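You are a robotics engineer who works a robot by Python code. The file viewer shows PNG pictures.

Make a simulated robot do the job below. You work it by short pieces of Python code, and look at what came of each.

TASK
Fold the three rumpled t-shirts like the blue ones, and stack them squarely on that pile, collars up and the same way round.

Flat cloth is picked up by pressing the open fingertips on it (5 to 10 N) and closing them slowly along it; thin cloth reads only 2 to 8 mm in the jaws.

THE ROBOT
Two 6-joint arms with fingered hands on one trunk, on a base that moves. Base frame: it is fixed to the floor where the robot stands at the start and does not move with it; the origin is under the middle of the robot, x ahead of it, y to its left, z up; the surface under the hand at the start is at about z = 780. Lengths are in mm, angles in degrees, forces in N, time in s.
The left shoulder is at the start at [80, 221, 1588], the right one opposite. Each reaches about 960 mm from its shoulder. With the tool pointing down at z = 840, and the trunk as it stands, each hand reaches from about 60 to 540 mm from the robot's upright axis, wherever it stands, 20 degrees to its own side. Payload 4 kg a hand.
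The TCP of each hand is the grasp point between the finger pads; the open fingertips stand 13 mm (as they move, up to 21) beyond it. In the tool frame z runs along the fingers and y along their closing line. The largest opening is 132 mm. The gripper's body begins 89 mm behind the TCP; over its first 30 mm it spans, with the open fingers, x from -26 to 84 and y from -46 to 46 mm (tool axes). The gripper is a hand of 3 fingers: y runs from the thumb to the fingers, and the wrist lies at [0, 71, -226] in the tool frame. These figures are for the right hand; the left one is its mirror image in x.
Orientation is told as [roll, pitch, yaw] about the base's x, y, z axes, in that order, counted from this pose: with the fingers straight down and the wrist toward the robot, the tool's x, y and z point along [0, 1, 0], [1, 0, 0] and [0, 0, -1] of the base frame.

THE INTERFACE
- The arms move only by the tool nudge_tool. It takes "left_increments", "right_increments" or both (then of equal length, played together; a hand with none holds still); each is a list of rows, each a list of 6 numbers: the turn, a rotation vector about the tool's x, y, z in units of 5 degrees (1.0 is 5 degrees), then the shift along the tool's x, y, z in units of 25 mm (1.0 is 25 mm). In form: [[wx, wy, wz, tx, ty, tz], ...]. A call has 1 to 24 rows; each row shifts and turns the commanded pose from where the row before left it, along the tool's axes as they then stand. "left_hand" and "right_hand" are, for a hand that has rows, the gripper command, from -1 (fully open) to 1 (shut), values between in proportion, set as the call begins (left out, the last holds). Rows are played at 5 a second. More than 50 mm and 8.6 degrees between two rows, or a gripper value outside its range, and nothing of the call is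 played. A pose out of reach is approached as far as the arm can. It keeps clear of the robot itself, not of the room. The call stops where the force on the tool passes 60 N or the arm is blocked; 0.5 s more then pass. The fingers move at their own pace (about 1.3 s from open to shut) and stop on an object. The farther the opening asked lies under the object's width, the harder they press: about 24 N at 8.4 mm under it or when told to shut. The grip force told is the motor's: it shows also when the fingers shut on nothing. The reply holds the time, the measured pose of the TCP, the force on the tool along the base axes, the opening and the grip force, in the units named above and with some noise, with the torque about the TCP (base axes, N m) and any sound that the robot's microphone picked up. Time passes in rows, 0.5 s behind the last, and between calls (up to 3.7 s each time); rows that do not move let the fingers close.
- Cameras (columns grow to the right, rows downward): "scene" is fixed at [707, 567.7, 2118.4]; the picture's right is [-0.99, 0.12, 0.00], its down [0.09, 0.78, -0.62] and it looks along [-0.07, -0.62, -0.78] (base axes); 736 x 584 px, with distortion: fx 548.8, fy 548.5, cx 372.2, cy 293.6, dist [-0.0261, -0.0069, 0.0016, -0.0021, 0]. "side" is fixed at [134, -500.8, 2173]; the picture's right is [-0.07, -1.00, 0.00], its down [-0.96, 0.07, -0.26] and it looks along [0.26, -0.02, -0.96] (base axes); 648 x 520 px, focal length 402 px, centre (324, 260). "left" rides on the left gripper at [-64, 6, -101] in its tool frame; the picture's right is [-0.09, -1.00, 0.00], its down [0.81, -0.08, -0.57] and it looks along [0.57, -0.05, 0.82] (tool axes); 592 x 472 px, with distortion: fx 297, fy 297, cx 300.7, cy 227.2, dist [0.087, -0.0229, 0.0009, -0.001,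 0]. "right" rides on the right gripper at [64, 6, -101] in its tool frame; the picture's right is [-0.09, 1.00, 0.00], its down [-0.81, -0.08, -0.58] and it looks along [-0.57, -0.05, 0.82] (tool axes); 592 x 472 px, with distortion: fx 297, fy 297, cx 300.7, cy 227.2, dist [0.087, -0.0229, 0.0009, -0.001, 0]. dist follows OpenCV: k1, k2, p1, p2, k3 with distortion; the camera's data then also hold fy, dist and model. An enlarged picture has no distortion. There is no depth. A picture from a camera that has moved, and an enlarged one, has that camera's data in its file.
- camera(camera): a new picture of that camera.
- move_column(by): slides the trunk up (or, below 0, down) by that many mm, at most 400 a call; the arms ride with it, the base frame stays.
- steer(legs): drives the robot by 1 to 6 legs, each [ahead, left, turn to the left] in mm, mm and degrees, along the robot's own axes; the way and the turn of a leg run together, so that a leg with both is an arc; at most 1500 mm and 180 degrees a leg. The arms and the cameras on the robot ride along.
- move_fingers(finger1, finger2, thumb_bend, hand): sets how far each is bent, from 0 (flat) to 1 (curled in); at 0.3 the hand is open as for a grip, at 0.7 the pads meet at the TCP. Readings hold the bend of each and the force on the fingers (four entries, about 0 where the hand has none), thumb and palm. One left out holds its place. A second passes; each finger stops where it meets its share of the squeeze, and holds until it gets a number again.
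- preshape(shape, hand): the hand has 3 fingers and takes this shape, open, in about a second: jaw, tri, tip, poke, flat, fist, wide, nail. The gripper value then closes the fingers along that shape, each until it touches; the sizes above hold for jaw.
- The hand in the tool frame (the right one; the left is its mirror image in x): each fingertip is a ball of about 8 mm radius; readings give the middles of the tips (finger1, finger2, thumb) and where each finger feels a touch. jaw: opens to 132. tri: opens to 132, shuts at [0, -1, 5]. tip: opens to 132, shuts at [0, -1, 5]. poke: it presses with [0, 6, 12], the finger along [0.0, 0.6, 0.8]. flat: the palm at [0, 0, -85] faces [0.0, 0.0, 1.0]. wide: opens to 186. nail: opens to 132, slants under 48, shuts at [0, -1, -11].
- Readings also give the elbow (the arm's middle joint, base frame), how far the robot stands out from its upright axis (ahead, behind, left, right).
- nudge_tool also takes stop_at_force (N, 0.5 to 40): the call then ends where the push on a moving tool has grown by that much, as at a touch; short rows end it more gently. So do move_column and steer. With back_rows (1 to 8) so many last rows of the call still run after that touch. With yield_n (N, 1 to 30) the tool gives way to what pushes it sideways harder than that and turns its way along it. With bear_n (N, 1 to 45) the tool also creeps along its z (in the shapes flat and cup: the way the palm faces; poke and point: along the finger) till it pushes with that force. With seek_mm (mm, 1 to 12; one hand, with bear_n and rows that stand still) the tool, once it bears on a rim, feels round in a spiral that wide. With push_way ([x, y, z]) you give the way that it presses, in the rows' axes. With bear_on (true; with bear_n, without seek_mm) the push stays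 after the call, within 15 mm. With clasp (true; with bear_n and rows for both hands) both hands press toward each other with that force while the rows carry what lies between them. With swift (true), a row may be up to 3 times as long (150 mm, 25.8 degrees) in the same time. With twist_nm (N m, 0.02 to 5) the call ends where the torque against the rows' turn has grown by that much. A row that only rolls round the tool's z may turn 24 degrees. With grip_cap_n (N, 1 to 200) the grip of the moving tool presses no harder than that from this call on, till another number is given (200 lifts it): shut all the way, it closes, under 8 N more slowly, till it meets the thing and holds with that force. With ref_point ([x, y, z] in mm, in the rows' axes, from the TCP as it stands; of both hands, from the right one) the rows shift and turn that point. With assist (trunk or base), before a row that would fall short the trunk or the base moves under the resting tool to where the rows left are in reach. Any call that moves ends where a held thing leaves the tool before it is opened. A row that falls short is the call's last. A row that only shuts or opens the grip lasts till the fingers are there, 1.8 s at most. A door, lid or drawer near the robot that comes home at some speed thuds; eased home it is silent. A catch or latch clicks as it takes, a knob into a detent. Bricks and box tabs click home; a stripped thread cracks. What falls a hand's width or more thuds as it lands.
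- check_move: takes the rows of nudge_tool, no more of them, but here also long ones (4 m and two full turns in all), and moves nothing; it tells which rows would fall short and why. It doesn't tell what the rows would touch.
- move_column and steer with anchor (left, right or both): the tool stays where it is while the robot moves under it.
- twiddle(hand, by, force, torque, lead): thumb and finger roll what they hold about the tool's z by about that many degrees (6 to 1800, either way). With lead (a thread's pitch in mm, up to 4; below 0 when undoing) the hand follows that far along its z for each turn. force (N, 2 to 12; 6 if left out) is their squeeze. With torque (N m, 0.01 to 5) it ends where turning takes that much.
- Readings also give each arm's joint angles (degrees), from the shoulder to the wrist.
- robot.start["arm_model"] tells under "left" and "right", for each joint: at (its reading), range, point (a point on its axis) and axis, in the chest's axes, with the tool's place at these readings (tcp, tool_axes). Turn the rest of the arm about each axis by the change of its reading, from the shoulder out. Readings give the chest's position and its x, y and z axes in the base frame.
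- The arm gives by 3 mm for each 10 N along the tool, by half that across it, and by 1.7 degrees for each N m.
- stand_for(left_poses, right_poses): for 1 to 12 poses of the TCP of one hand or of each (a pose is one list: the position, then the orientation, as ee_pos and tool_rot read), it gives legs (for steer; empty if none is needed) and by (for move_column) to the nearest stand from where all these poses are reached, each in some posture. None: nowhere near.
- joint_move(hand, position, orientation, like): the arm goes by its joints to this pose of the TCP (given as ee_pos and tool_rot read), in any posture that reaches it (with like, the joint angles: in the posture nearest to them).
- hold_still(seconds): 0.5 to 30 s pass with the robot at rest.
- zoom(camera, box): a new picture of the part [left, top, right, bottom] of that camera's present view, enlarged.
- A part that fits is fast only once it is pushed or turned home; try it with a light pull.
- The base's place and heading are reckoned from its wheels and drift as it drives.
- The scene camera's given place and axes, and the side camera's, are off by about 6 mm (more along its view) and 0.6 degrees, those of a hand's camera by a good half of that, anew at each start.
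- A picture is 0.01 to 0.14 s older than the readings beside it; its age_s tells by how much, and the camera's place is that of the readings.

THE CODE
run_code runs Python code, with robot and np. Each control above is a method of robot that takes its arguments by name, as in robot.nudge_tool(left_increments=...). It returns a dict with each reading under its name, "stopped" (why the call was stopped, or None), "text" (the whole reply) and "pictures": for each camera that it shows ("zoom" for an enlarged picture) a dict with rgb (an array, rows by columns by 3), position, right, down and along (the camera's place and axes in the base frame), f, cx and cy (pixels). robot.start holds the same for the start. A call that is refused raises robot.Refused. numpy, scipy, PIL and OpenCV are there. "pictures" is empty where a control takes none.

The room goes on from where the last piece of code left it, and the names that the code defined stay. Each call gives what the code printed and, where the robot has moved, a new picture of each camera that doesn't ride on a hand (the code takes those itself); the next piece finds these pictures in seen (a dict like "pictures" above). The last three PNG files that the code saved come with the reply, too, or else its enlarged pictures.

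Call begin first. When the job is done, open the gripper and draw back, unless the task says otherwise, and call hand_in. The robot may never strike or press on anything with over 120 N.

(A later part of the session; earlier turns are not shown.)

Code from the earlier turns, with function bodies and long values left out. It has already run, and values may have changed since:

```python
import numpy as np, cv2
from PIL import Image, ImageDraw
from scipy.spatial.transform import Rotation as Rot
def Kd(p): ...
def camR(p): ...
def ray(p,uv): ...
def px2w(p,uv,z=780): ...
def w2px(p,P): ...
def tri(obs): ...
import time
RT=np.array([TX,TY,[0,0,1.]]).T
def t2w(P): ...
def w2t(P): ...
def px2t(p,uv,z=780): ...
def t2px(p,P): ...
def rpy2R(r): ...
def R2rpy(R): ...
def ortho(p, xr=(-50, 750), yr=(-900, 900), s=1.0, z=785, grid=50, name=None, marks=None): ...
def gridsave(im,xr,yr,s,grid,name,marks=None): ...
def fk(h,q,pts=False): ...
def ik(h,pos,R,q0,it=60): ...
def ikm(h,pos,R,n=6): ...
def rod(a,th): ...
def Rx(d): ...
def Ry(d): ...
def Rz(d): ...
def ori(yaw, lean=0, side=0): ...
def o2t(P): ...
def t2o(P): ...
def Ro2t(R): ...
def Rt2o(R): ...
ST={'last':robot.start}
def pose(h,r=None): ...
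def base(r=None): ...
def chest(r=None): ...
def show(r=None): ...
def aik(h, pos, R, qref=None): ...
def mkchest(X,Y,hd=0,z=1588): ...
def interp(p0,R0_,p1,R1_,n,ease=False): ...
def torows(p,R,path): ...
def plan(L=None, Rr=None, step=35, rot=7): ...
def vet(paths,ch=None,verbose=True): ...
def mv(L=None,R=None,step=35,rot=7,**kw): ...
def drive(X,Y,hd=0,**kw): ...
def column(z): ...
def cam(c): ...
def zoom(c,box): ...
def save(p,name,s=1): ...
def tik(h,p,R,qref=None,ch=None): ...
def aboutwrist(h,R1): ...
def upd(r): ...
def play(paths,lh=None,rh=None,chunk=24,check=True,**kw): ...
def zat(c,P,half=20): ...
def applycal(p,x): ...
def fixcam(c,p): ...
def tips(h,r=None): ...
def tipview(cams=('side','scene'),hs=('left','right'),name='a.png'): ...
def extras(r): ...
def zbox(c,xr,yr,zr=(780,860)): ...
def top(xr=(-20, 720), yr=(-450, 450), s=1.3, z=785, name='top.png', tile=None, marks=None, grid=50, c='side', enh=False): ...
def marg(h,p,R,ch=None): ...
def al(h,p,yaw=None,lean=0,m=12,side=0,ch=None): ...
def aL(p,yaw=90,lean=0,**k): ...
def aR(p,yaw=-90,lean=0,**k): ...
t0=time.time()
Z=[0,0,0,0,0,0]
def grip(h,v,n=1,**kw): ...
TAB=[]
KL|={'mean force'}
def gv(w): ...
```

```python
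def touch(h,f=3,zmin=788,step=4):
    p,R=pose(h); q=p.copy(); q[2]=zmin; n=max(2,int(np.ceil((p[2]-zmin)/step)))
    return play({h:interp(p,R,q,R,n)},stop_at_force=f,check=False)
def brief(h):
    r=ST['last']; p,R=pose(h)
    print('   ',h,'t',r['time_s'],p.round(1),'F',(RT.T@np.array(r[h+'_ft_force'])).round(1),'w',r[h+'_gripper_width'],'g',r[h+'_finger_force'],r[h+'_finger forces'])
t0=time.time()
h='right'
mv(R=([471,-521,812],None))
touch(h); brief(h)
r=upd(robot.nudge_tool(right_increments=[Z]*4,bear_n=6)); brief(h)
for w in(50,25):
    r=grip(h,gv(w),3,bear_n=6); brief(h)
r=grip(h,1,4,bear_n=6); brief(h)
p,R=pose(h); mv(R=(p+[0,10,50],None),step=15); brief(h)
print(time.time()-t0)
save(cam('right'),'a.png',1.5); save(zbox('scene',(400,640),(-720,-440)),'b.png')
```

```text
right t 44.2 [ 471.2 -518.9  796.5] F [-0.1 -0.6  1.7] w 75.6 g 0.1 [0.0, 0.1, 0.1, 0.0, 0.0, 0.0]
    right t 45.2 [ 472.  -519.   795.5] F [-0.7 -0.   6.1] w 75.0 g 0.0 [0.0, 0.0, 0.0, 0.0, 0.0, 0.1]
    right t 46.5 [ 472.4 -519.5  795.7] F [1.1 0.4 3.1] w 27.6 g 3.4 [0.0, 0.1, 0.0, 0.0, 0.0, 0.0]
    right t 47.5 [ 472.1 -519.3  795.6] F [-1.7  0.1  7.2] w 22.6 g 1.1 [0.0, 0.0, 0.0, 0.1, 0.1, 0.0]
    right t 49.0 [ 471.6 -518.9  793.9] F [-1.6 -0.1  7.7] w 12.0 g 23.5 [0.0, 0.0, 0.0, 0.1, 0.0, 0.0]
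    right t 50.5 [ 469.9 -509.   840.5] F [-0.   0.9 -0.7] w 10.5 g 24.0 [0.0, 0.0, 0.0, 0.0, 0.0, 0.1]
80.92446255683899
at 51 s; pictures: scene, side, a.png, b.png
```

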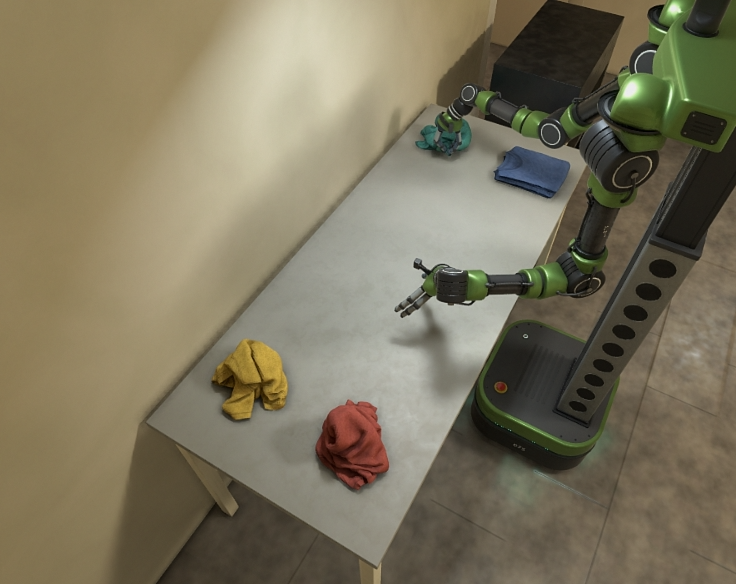

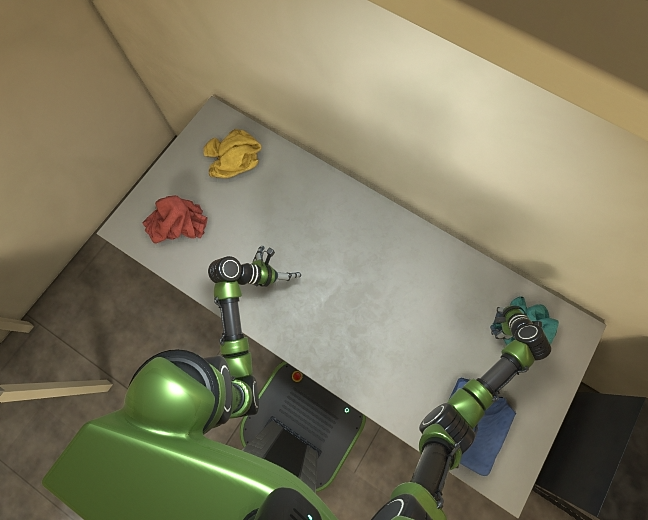

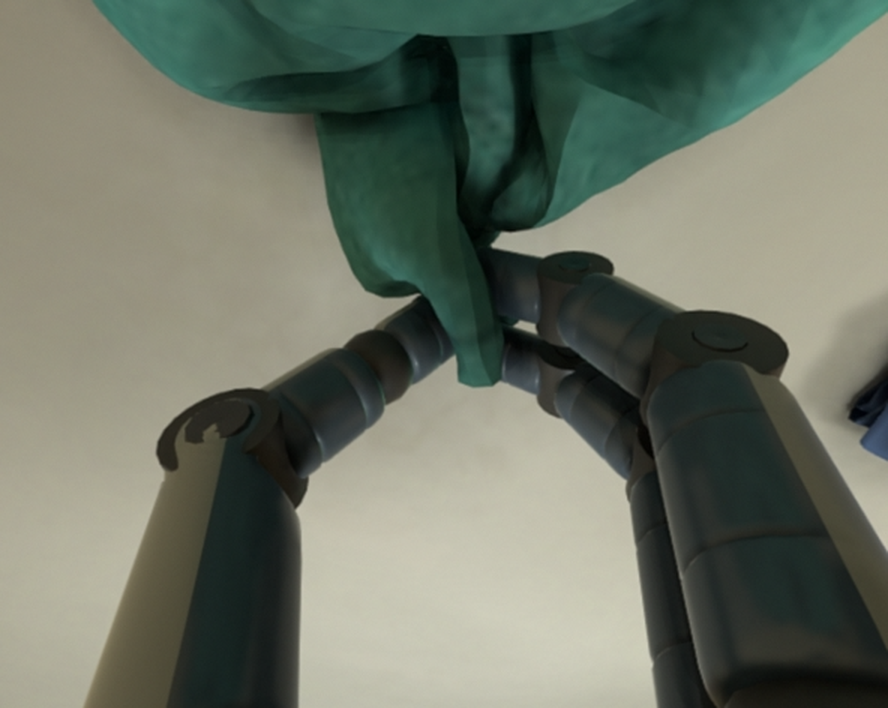

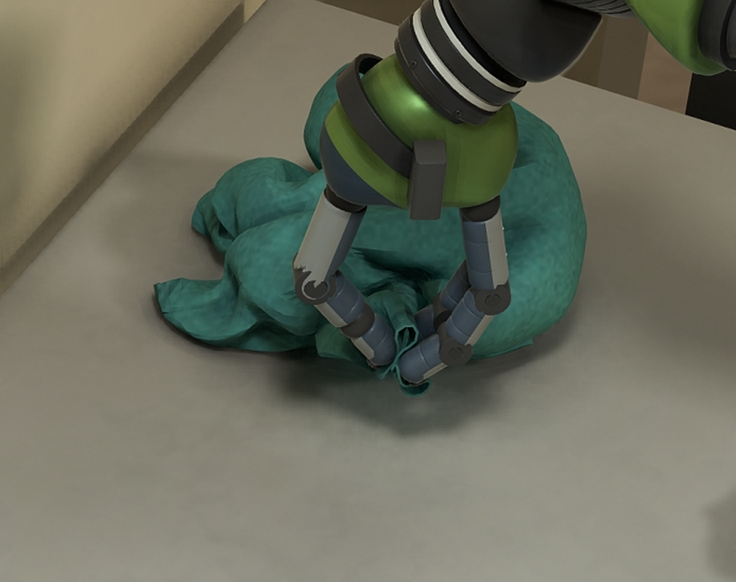

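```python
t0=time.time()
mv(R=aR([480,-400,880],-125,20),step=25)
column(1588)
mv(R=[aR([470,-250,1200],-100,60),aR([400,-200,1430],-90,85)],L=[aL([200,250,1060],lean=45),aL([150,350,1060],lean=50)],step=30); show()
print(time.time()-t0)
save(zbox('scene',(250,550),(-350,-50),(780,1450)),'b.png')
```

```text
VET left row 13 limit [ 167.  317. 1060.] [  77.   -7.    0.   91.   70. -116.   -0.]
Traceback (most recent call last):
  File "code18", line 5, in <module>
    mv(R=[aR([470,-250,1200],-100,60),aR([400,-200,1430],-90,85)],L=[aL([200,250,1060],lean=45),aL([150,350,1060],lean=50)],step=30); show()
    ~~^^^^^^^^^^^^^^^^^^^^^^^^^^^^^^^^^^^^^^^^^^^^^^^^^^^^^^^^^^^^^^^^^^^^^^^^^^^^^^^^^^^^^^^^^^^^^^^^^^^^^^^^^^^^^^^^^^^^^^^^^^^^^^
  File "code9", line 12, in play
    if check and not vet(paths): raise Exception('vet failed')
                                 ^^^^^^^^^^^^^^^^^^^^^^^^^^^^^
Exception: vet failed
at 55 s; pictures: scene, side
```

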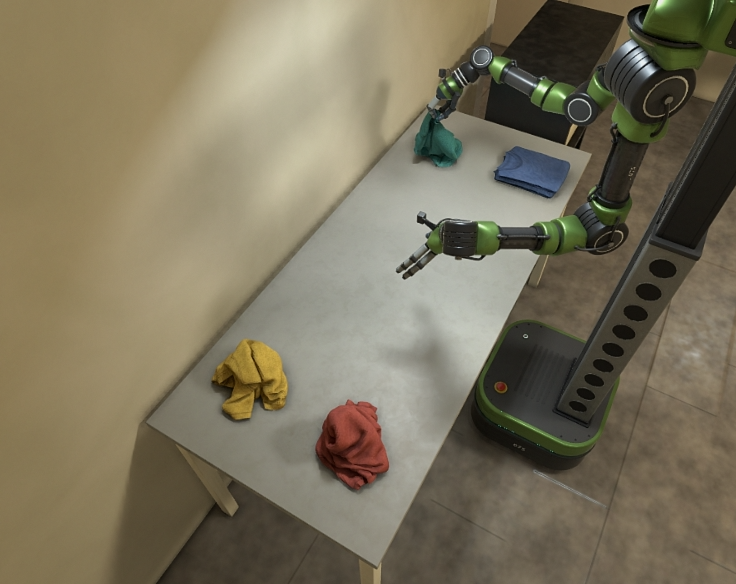

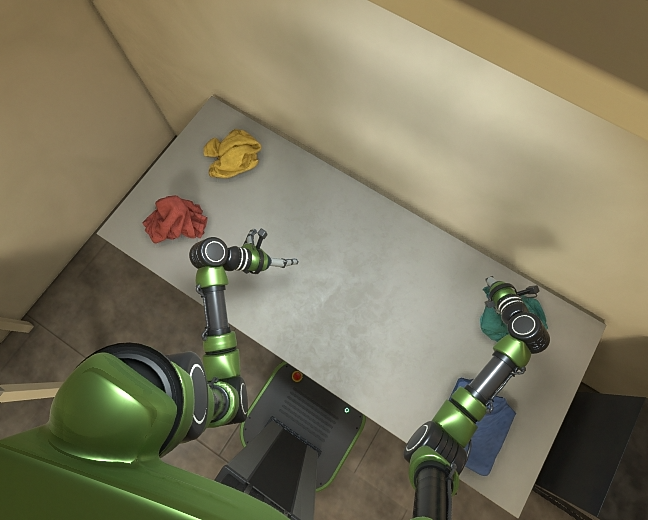

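```python
t0=time.time()
mv(R=[aR([470,-250,1200],-100,60),aR([400,-200,1450],-90,85)],step=30); show()
print(time.time()-t0)
save(zbox('scene',(300,500),(-300,-100),(780,1450)),'b.png')
```

```text
t=59.1 stopped: None base [-195.4 -154.8   -0.2] chestz 1585.0
  left [ 249.7  202.1 1055.9] rpy [-35.  -0.  90.] F [-0.1 -1.  -0.1] w 131.1 g 0.0 q [  41  -10  112   52 -102   48]
  right [ 398.5 -198.6 1448.3] rpy [ 95.  -0. -90.] F [ 1.   0.2 -0.6] w 9.0 g 23.9 q [-20   1 134  30 -46  66]
112.10698938369751
at 60 s; pictures: scene, side, b.png
```

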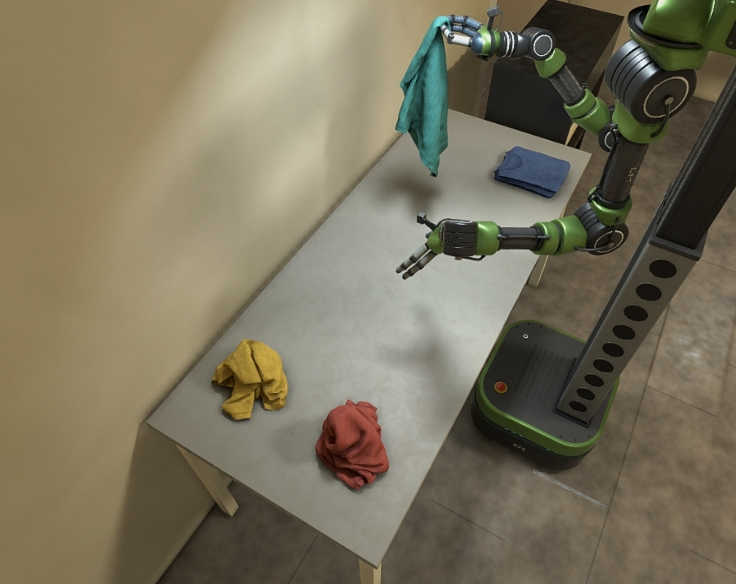

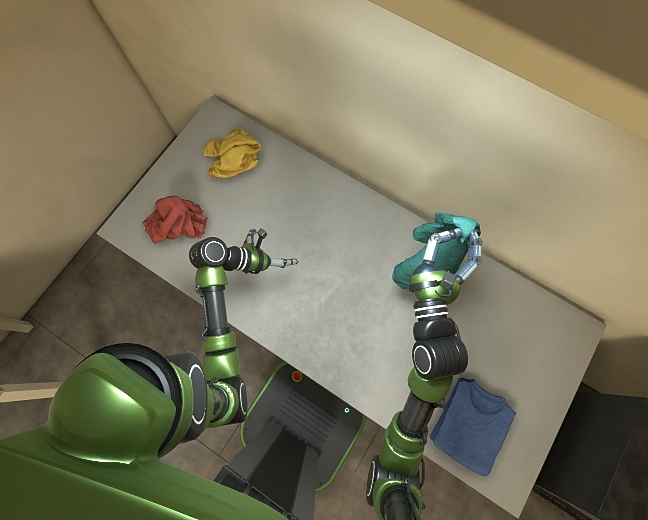

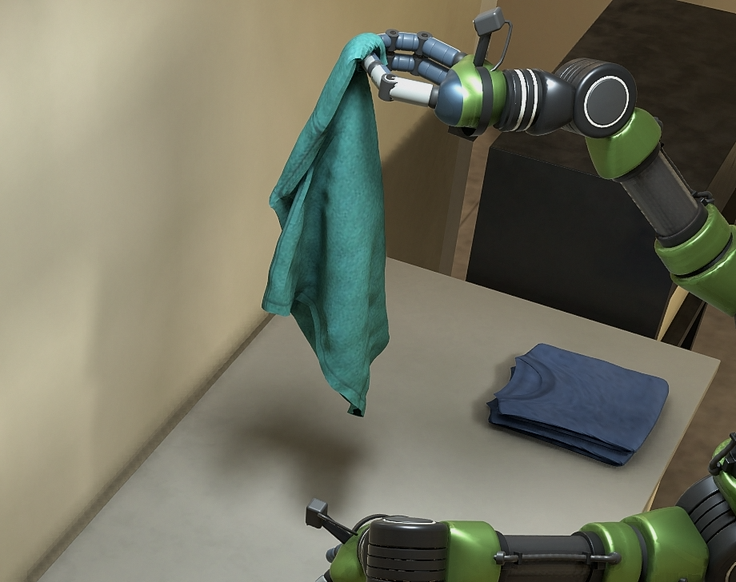

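```python
A=zoom('scene',[365,10,495,113]); B=zoom('scene',[365,85,495,188])
save(np.vstack([A['rgb'],B['rgb']]),'a.png')
C=zoom('side',[380,200,500,296]); save(C,'b.png')
```

```text
at 61 s; pictures: a.png, b.png
```

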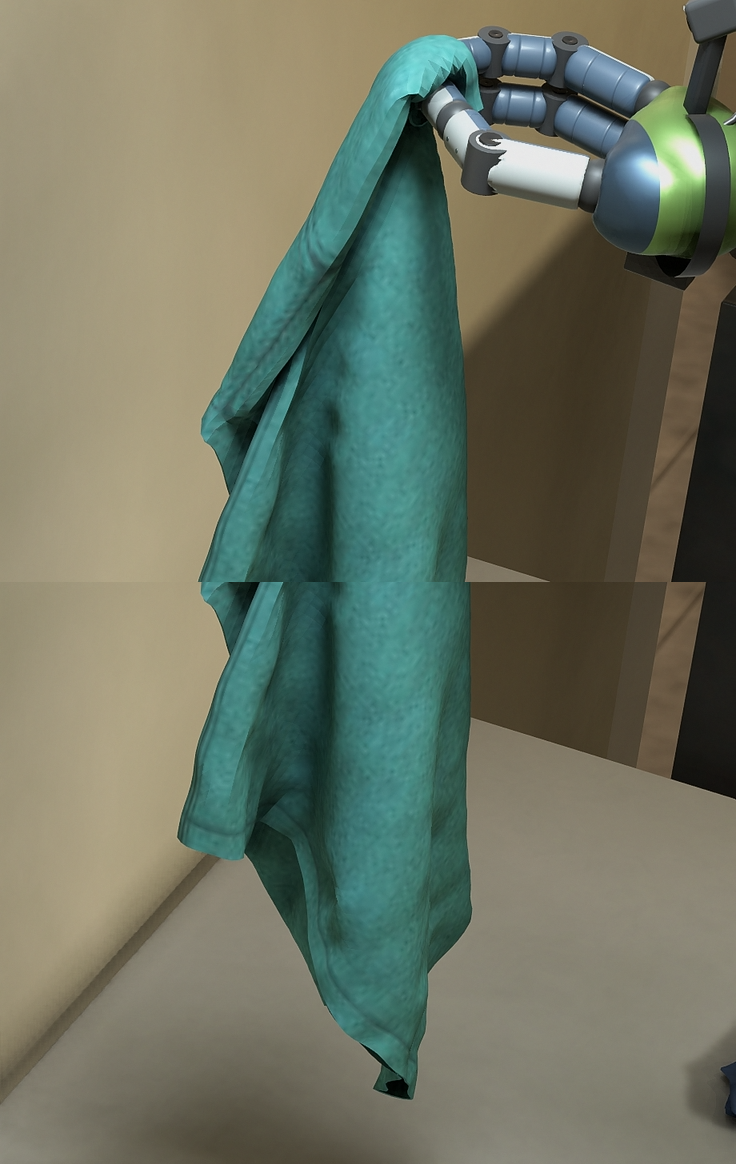

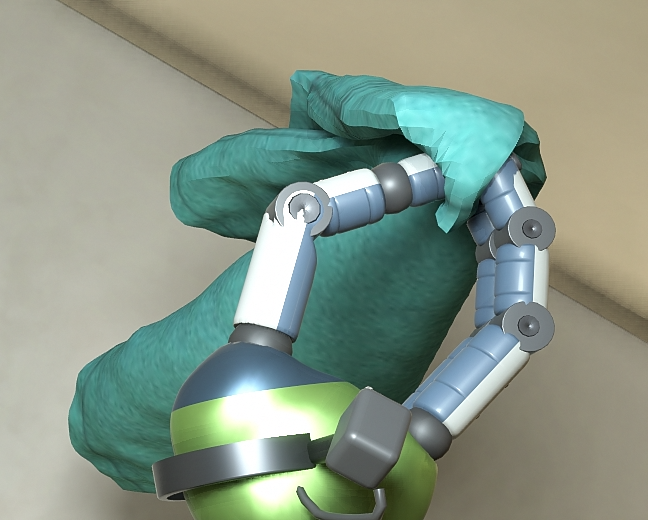

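```python
print(w2t(tri([(B,[200,250]),(C,[180,195])])[0]),tri([(B,[200,250]),(C,[180,195])])[1])
print(w2t(tri([(A,[205,425]),(C,[295,78])])[0]),tri([(A,[205,425]),(C,[295,78])])[1])
print(w2t(tri([(B,[395,510]),(C,[85,420])])[0]),tri([(B,[395,510]),(C,[85,420])])[1])
def tfk(h,q,ch=None):
    cp,cR=ch or chest(); p,R=fk(h,q)
    U,_,V=np.linalg.svd(cR@R)
    return cp+cR@(p-np.array([0,0,3.5])),U@V
def jpath(h,tg,step=40,rot=7.5,start=None):
    p0,R0_=start or pose(h); q0=tik(h,p0,R0_,ST['last'][h+'_joint angles'])
    q0=q0[0][0] if q0 else np.array(ST['last'][h+'_joint angles'])
    s=[o for o in tik(h,*tg,q0) if o[1]>0]
    if not s: raise Exception('no ik')
    q1=s[0][0]; N=60
    d=[tfk(h,q0+(q1-q0)*i/N) for i in range(N+1)]
    c=np.r_[0,np.cumsum([max(np.linalg.norm(d[i+1][0]-d[i][0])/step,np.degrees(Rot.from_matrix(d[i][1].T@d[i+1][1]).magnitude())/rot) for i in range(N)])]
    n=max(1,int(np.ceil(c[-1]))); ss=np.interp(np.arange(1,n+1)/n*c[-1],c,np.arange(N+1)/N)
    pa=[tfk(h,q0+(q1-q0)*x) for x in ss]; pa[-1]=(np.array(tg[0],float),tg[1])
    return pa
def padp(P):
    n=max(len(v) for v in P.values())
    return {h:v+[v[-1]]*(n-len(v)) for h,v in P.items()}
def jm(L=None,R=None,zmin=830,**kw):
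    P={h:jpath(h,t) for h,t in(('left',L),('right',R)) if t is not None}
    for h,v in P.items():
        lo=min(p[2] for p,_ in v)
        if lo<min(zmin,v[-1][0][2]-3,pose(h)[0][2]-3): raise Exception('dips %s %f'%(h,lo))
    return play(padp(P),**kw)
CAMT={'left':(np.array([-64,6,-101.]),np.array([0.57,-0.05,0.82])),'right':(np.array([64,6,-101.]),np.array([-0.57,-0.05,0.82]))}
def lookat(h,cpos,tgt,up=0.0):
    c,a=CAMT[h]; a=a/np.linalg.norm(a); v=np.array(tgt,float)-cpos; v/=np.linalg.norm(v)
    Rb=Rot.align_vectors([v],[a])[0].as_matrix(); best=None; q0=np.array(ST['last'][h+'_joint angles'])
    for r_ in range(0,360,10):
        R=rod(v,np.radians(r_))@Rb; p=np.array(cpos)-R@c
        for q,m in tik(h,p,R,q0):
            if m>6:
                sc=np.abs(q-q0).sum()-2*min(m,25)
                if best is None or sc<best[0]: best=(sc,p,R,q)
    return best[1],best[2]
tg=lookat('left',[470,160,1220],[440,-170,1170]); print(tg[0].round(),tg[1].round(2))
t0=time.time(); jm(L=tg); show(); print(time.time()-t0)
PL=cam('left'); save(PL,'a.png',1.6)
```

```text
[ 470.00839299 -123.04474658 1164.81274479] [np.float64(7.128784535646654), np.float64(7.128784535646866)]
[ 484.91165528 -137.43976052 1295.18022241] [np.float64(2.2411320170637006), np.float64(2.24113201706392)]
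[ 371.46745413 -147.48706832 1025.49546225] [np.float64(7.896058783724597), np.float64(7.8960587837246985)]
[ 464.   42. 1202.] [[-0.87 -0.08  0.49]
 [-0.5   0.21 -0.84]
 [-0.03 -0.97 -0.22]]
t=64.1 stopped: None base [-195.4 -154.8   -0.2] chestz 1585.4
  left [ 463.2   43.  1201.5] rpy [ -8.  77. 112.] F [-0.1  0.6  0.8] w 131.1 g 0.1 q [ 22  19  67 118 -85  81]
  right [ 398.5 -198.9 1448. ] rpy [ 95.  -0. -90.] F [ 0.4  0.6 -0.1] w 9.0 g 23.8 q [-20   1 135  30 -46  66]
26.083335638046265
at 64 s; pictures: scene, side, a.png
```

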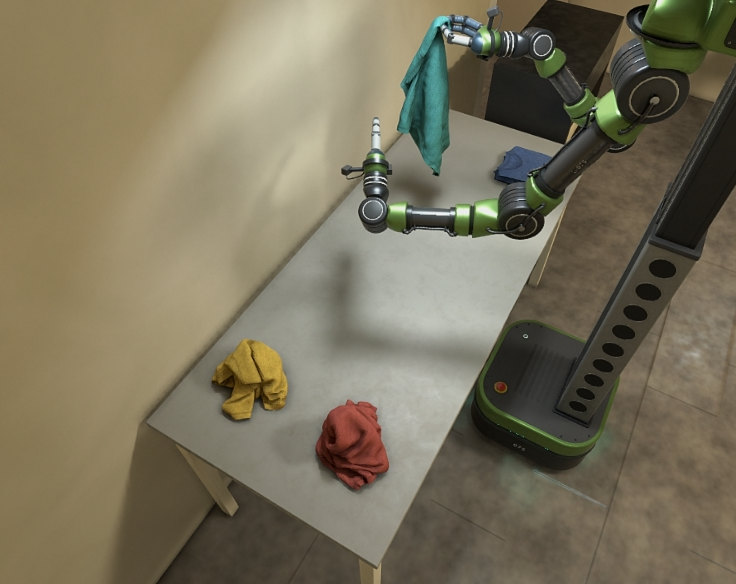

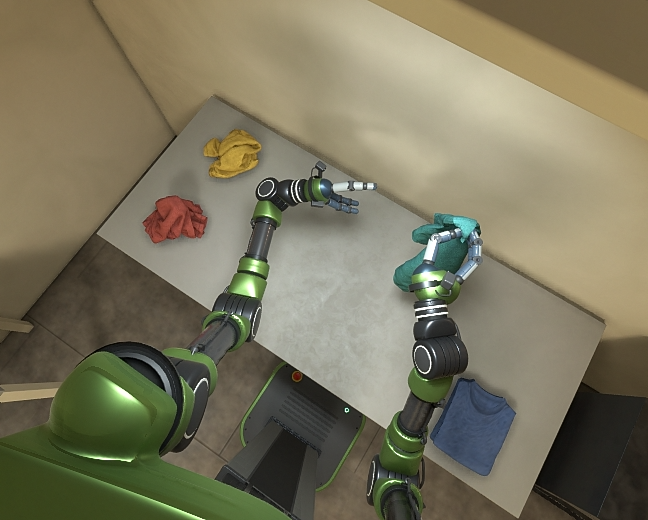

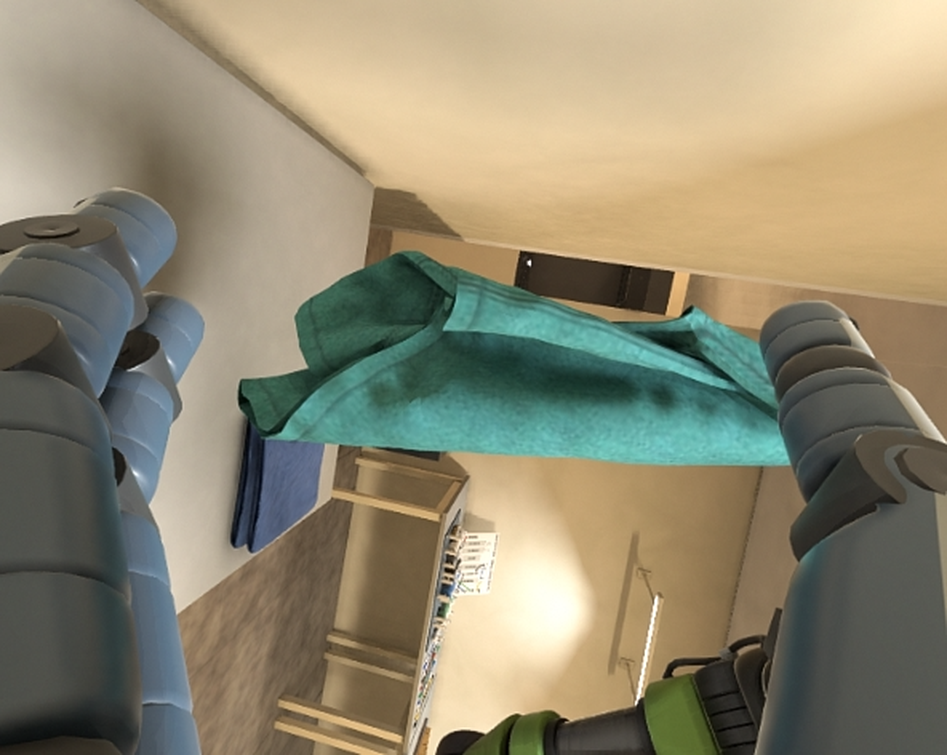

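```python
def virt(ps,tgt,f=700,size=(700,1000),up=(0,0,1)):
    if isinstance(ps,dict): ps=[ps]
    o=np.array(ps[0]['position']); a=t2w(tgt)-o; a/=np.linalg.norm(a)
    rt=np.cross(a,RT@np.array(up,float)); rt/=np.linalg.norm(rt); dn=np.cross(a,rt)
    W,H=size; v={'position':o,'right':rt,'down':dn,'along':a,'f':f,'cx':W/2,'cy':H/2}
    U,V=np.meshgrid(np.arange(W),np.arange(H))
    P=o+((U.ravel()-W/2)[:,None]*rt+(V.ravel()-H/2)[:,None]*dn)/f*500+a*500
    out=np.zeros((H,W,3),np.uint8)
    for p in ps:
        m=w2px(p,P).reshape(H,W,2).astype(np.float32); h_,w_=p['rgb'].shape[:2]
        ok=(m[...,0]>=0)&(m[...,0]<=w_-1)&(m[...,1]>=0)&(m[...,1]<=h_-1)
        im=cv2.remap(np.ascontiguousarray(p['rgb']),m[...,0],m[...,1],cv2.INTER_CUBIC); out[ok]=im[ok]
    v['rgb']=out; return v
z1=zoom('left',[135,130,345,298]); z2=zoom('left',[300,150,510,318])
V=virt([PL,z1,z2],[440,-170,1200],f=800,size=(600,1100)); save(V,'a.png')
```

```text
at 64 s; pictures: a.png
```

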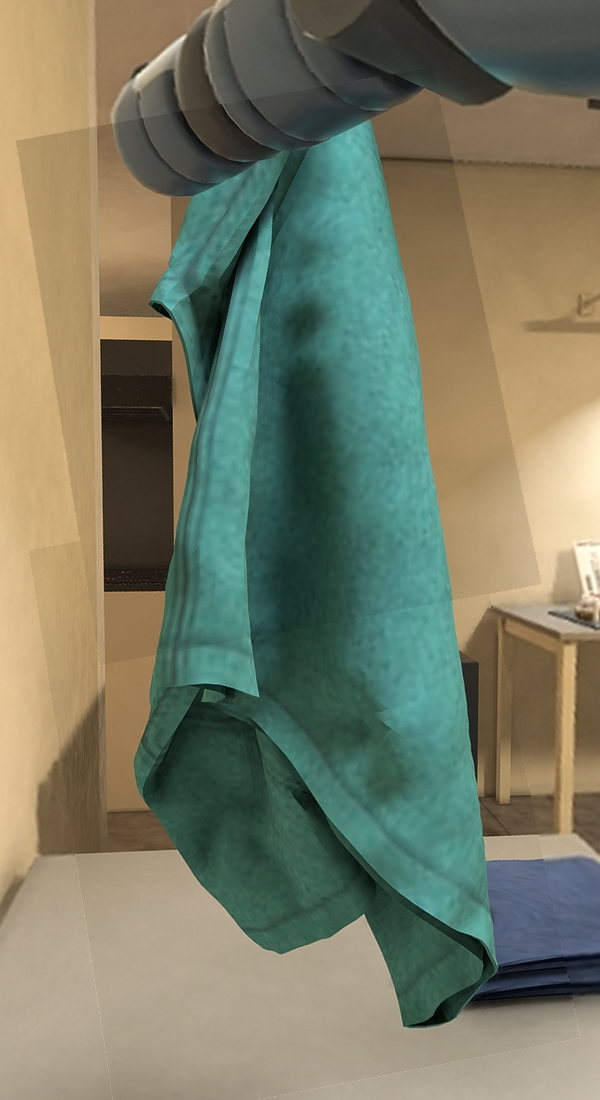

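```python
def T(*obs):
    X,res=tri(obs); print(w2t(X).round(),np.round(res,1)); return w2t(X)
T((V,[435,1025]),(B,[395,515]))
T((V,[258,695]),(B,[243,275]))
T((V,[160,690]),(B,[180,255]))
T((V,[152,300]),(A,[203,430]))
T((V,[152,300]),(C,[293,75]))
T((V,[258,695]),(C,[180,205]));
```

```text
[ 378. -184.  985.] [2.7 2.7]
[ 459. -139. 1147.] [0.4 0.4]
[ 495. -135. 1150.] [0.3 0.3]
[ 494. -141. 1292.] [3.8 3.8]
[ 492. -136. 1290.] [5.3 5.3]
[ 461. -127. 1151.] [2.1 2.1]
at 64 s; pictures: none, as the robot has not moved
```

```python
def frame(z,y):
    z=np.array(z,float); z/=np.linalg.norm(z); y=np.array(y,float); y-=z*(y@z); y/=np.linalg.norm(y)
    return np.array([np.cross(y,z),y,z]).T
G=np.array([477,-147,1172.])
for zz in([0.2,-1,0],[0.2,-1,-0.4],[0.4,-1,-0.3],[0,-1,-0.3]):
    for yy in([1,0,0],[-1,0,0]):
        R=frame(zz,yy); print(zz,yy,[(q.round().astype(int).tolist(),round(m)) for q,m in tik('left',G,R)[:1]])
```

```text
[0.2, -1, 0] [1, 0, 0] []
[0.2, -1, 0] [-1, 0, 0] [([-1, 17, 0, 69, -85, 38, -7], 67)]
[0.2, -1, -0.4] [1, 0, 0] [([1, 45, 0, 37, 64, -117, -9], -2)]
[0.2, -1, -0.4] [-1, 0, 0] [([-2, 17, 0, 82, -123, 42, 14], 41)]
[0.4, -1, -0.3] [1, 0, 0] [([1, 34, 0, 53, 72, -109, -3], 6)]
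[0.4, -1, -0.3] [-1, 0, 0] [([-4, 11, 0, 86, -122, 28, 18], 42)]
[0, -1, -0.3] [1, 0, 0] []
[0, -1, -0.3] [-1, 0, 0] [([0, 23, 0, 70, -110, 51, 4], 54)]
at 64 s; pictures: none, as the robot has not moved
```

```python
for zz in([0.45,-1,0],[0.45,-1,-0.15],[0.5,-1,-0.2],[0.55,-1,-0.1]):
    R=frame(zz,[1,0,0]); print(zz,[(q.round().astype(int).tolist(),round(m)) for q,m in tik('left',G,R)[:1]],marg('left',G-60*R[:,2],R))
RG=frame([0.5,-1,-0.15],[1,0,0])
jm(L=(G-70*RG[:,2],RG),lh=gv(70)); show()
PL=cam('left')
def mark(p,Ps,name,s=1.5):
    I=Image.fromarray(p['rgb']); I=I.resize((int(I.width*s),int(I.height*s)),Image.LANCZOS); d=ImageDraw.Draw(I)
    for P in Ps:
        u,v=t2px(p,P)*s; d.ellipse([u-5,v-5,u+5,v+5],outline=(255,0,255))
    I.save(name)
mark(PL,[G,G+43*RG[:,1],G-43*RG[:,1]],'a.png')
mark(zoom('scene',[350,70,470,165]),[G,G+43*RG[:,1],G-43*RG[:,1]],'b.png',1)
```

```text
[0.45, -1, 0] [([2, 36, 0, 38, 85, -107, -16], 8)] 1.8533208403456172
[0.45, -1, -0.15] [([2, 33, 0, 49, 79, -107, -8], 8)] 1.9869522434994167
[0.5, -1, -0.2] [([2, 31, 0, 56, 78, -105, -4], 10)] 3.8350684503886328
[0.55, -1, -0.1] [([2, 29, 0, 54, 83, -102, -7], 13)] 6.505320281664638
t=67.2 stopped: None base [-195.4 -154.8   -0.2] chestz 1585.4
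  left [ 446.4  -86.9 1180.9] rpy [-82.  -4.  26.] F [ 0.5 -0.   0.8] w 69.6 g 0.1 q [   9   24   65   81 -112   -2]
  right [ 399.  -199.2 1449.7] rpy [ 95.  -0. -90.] F [-0.1  0.8 -1.4] w 9.0 g 24.1 q [-20   1 135  30 -46  66]
at 67 s; pictures: scene, side, a.png, b.png
```

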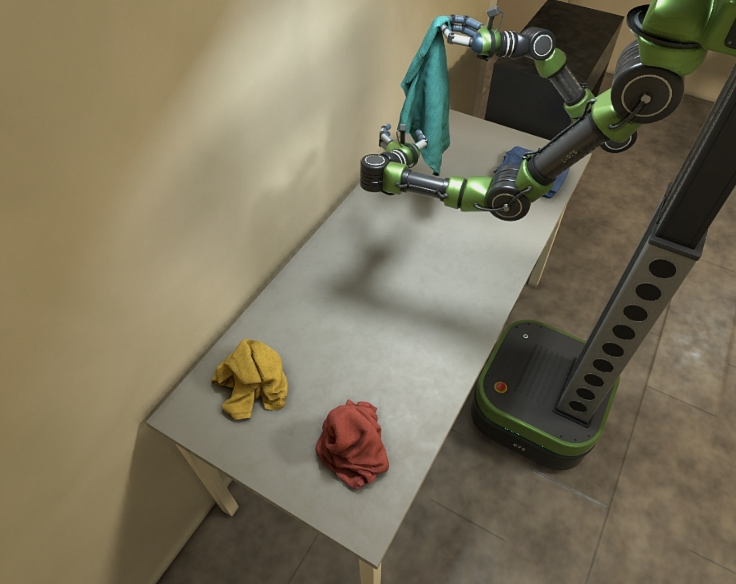

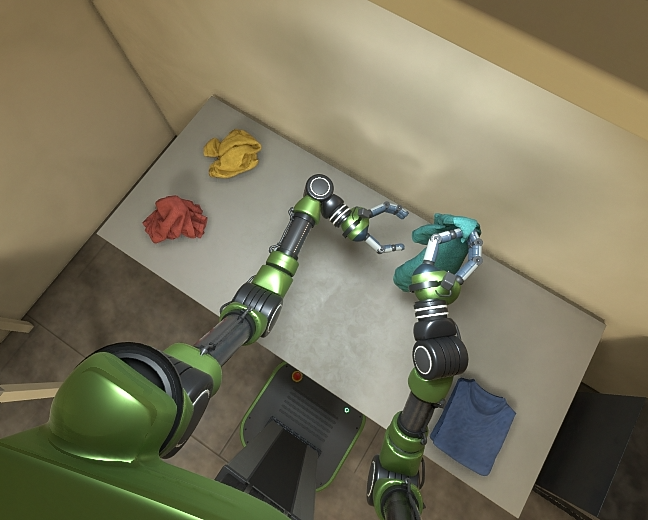

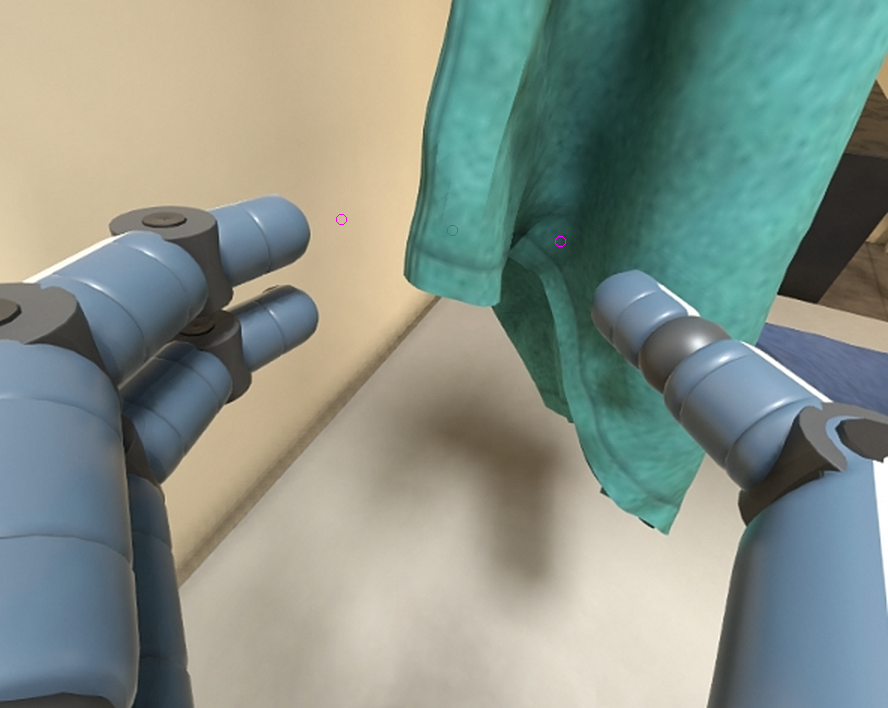

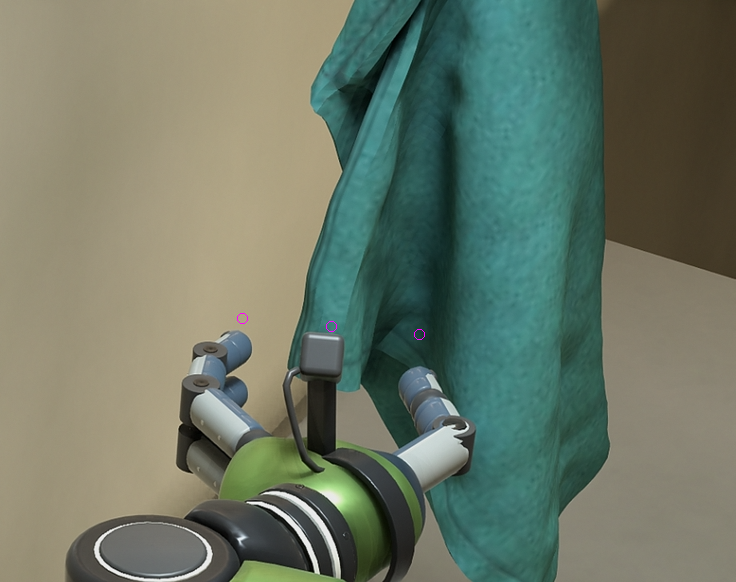

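```python
t0=time.time()
mv(L=(G+np.array([6,-2,0])+4*RG[:,2],RG),step=20)
grip('left',1); brief('left')
print(time.time()-t0)
save(cam('left'),'a.png',1.2)
```

```text
left t 71.2 [ 484.7 -153.  1171.2] F [-0.9 -0.1 -0.4] w 1.1 g 0.0 [0.0, 0.1, 0.0, 0.0, 0.1, 0.0]
32.90702438354492
at 72 s; pictures: scene, side, a.png
```

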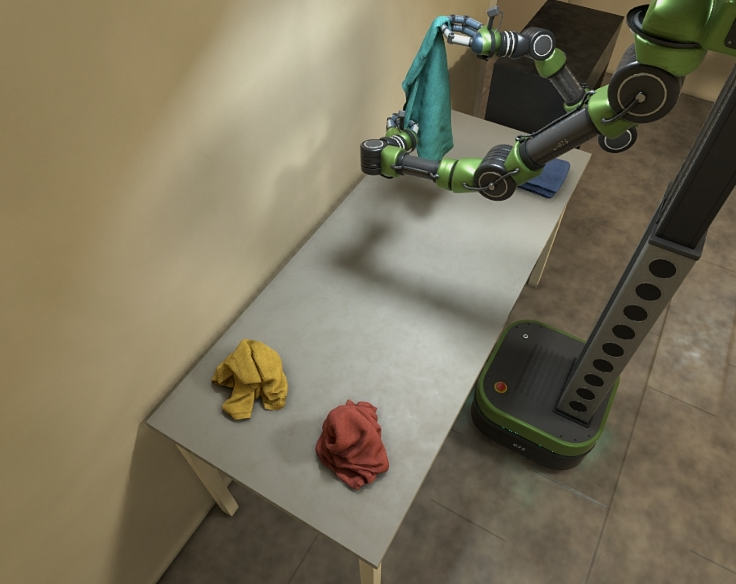

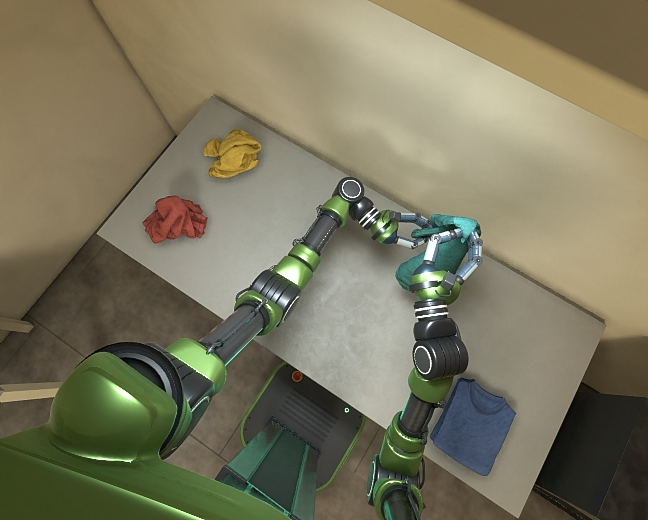

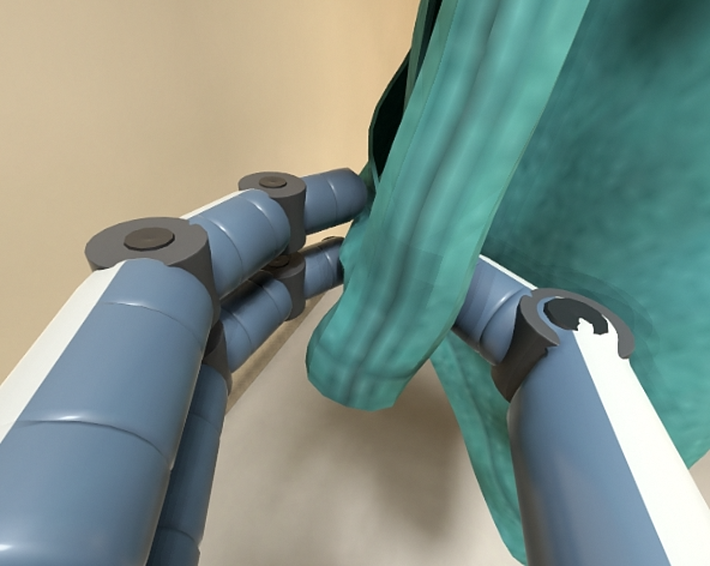

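```python
t0=time.time()
grip('left',1,2); brief('left')
pL,RL=pose('left'); pR,RR=pose('right')
mv(L=[([440,-60,1230],frame([0.7,-0.8,-0.1],[1,0.5,0])),([390,30,1350],ori(90,80,-20))],R=[([395,-220,1410],None),([390,-250,1350],ori(-90,80,20))],step=30); show()
print(time.time()-t0)
save(zbox('scene',(330,450),(-380,100),(850,1400)),'b.png')
```

```text
left t 76.4 [ 484.7 -153.  1171.3] F [ 0.2 -0.4  0.3] w 0.0 g 23.7 [0.1, 0.1, 0.2, 0.0, 0.0, 0.1]
t=79.4 stopped: None base [-195.4 -154.8   -0.2] chestz 1585.1
  left [ 391.2   31.2 1352.6] rpy [-80.   3.  70.] F [-0.1 -1.  -0.6] w 0.0 g 23.8 q [ 19   1 126  80 -85  46]
  right [ 389.  -251.2 1348.6] rpy [ 81.   3. -70.] F [-0.5  0.1 -0.3] w 9.1 g 23.9 q [  3  -2 128  70 -72  50]
231.33704090118408
at 80 s; pictures: scene, side, b.png
```

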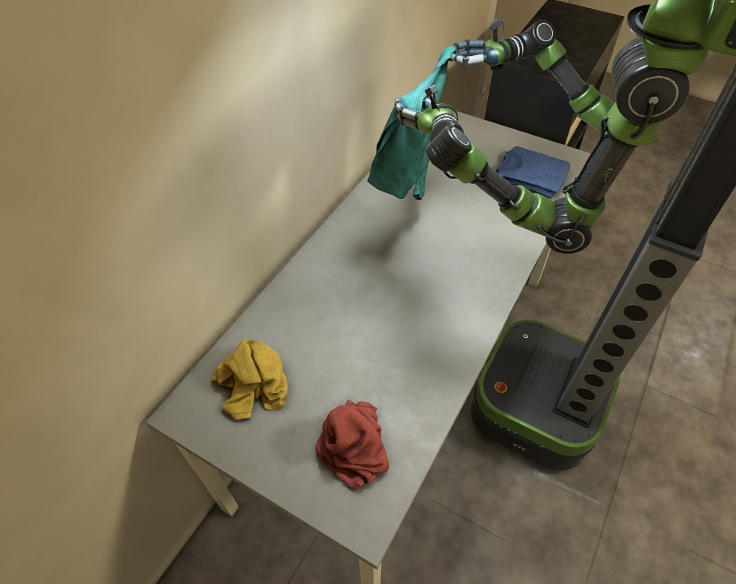

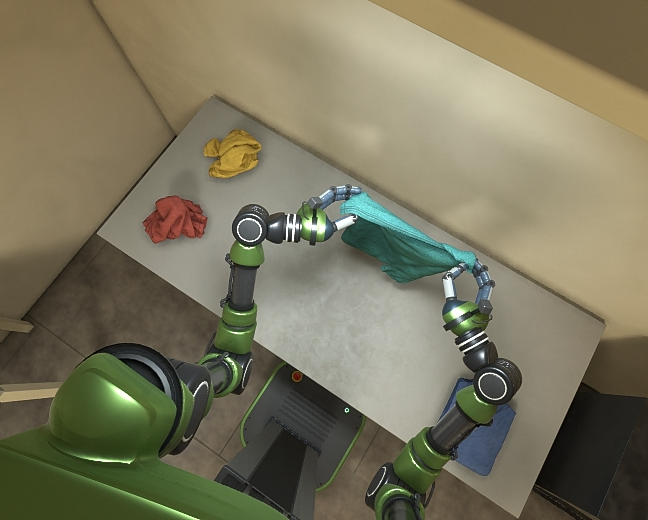

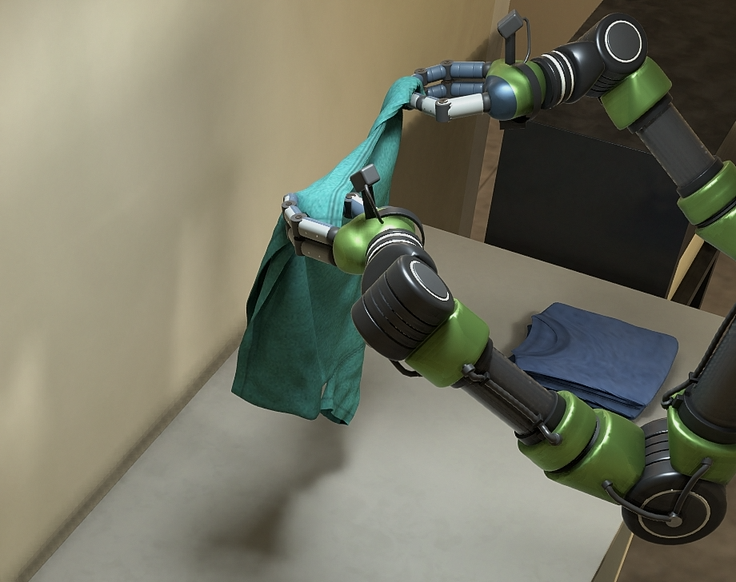

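```python
PL=cam('left'); PR=cam('right')
save(np.hstack([PL['rgb'],PR['rgb']]),'a.png',1.3)
save(zoom('side',[330,175,490,303]),'b.png',1.3)
save(zoom('scene',[330,90,480,209]),'c.png')
```

```text
at 86 s; pictures: a.png, b.png, c.png
```

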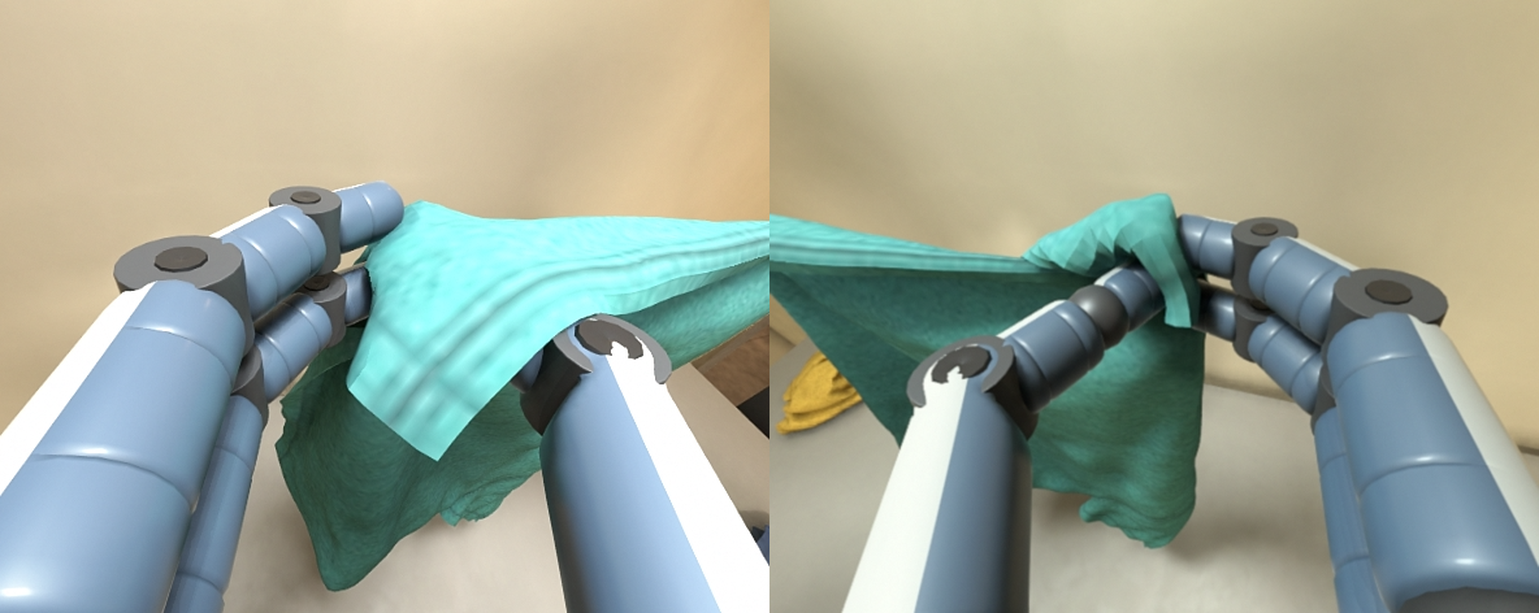

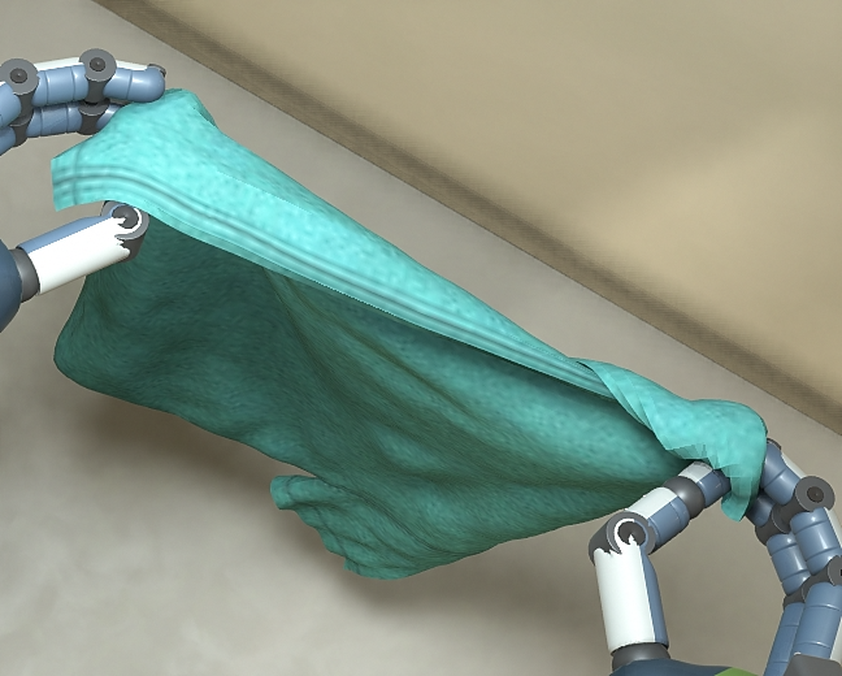

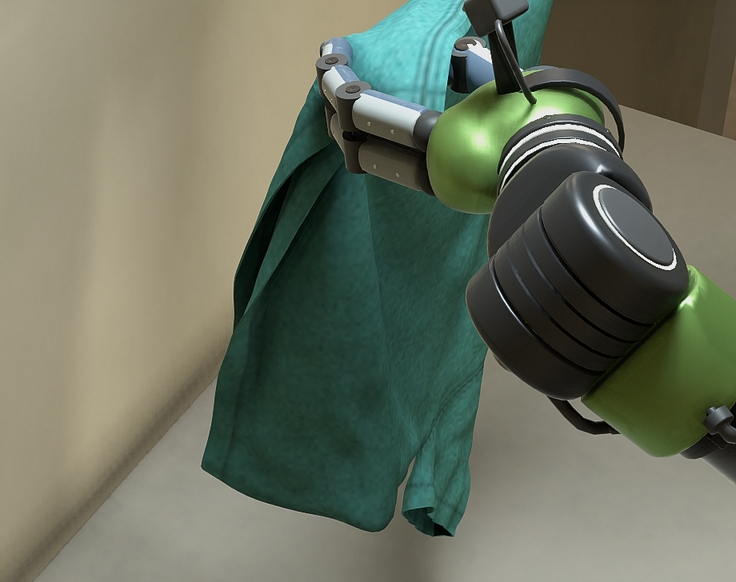

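```python
t0=time.time()
drive(-195,-10)
yl,yr=175,-107
Lw=[([520,yl,1260],ori(90,75,-15)),([480,yl,1130],ori(95,60,-10)),([300,yl,950],ori(100,45,-5)),([110,yl,825],ori(100,35,0))]
Rw=[([520,yr,1260],ori(-90,75,15)),([480,yr,1130],ori(-95,60,10)),([300,yr,950],ori(-100,45,5)),([110,yr,825],ori(-100,35,0))]
mv(L=Lw,R=Rw,step=42); show()
print(time.time()-t0)
```

```text
EXTRA {'left hand out of reach, approached as far as the arm can': "row 20 (row 20: the arm would meet the robot's body; short by 5.0 mm and 0.0 degrees)"}
t=94.1 stopped: None base [-198.4  -12.1   -0.3] chestz 1584.6
  left [144.4 175.  847.4] rpy [-36.   7.  97.] F [1.1 0.3 0. ] w 0.0 g 23.8 q [ 19 -28  85  70 -57  26]
  right [ 142.1 -105.9  845.4] rpy [ 36.   7. -97.] F [1.  1.  0.2] w 8.7 g 23.6 q [-25 -27  85  82 -21  40]
Traceback (most recent call last):
  File "code29", line 7, in <module>
    mv(L=Lw,R=Rw,step=42); show()
    ~~^^^^^^^^^^^^^^^^^^^
  File "code9", line 20, in play
    if any('out of reach' in k for k in r): show(); raise Exception('fell short')
                                                    ^^^^^^^^^^^^^^^^^^^^^^^^^^^^^
Exception: fell short
at 94 s; pictures: scene, side
```

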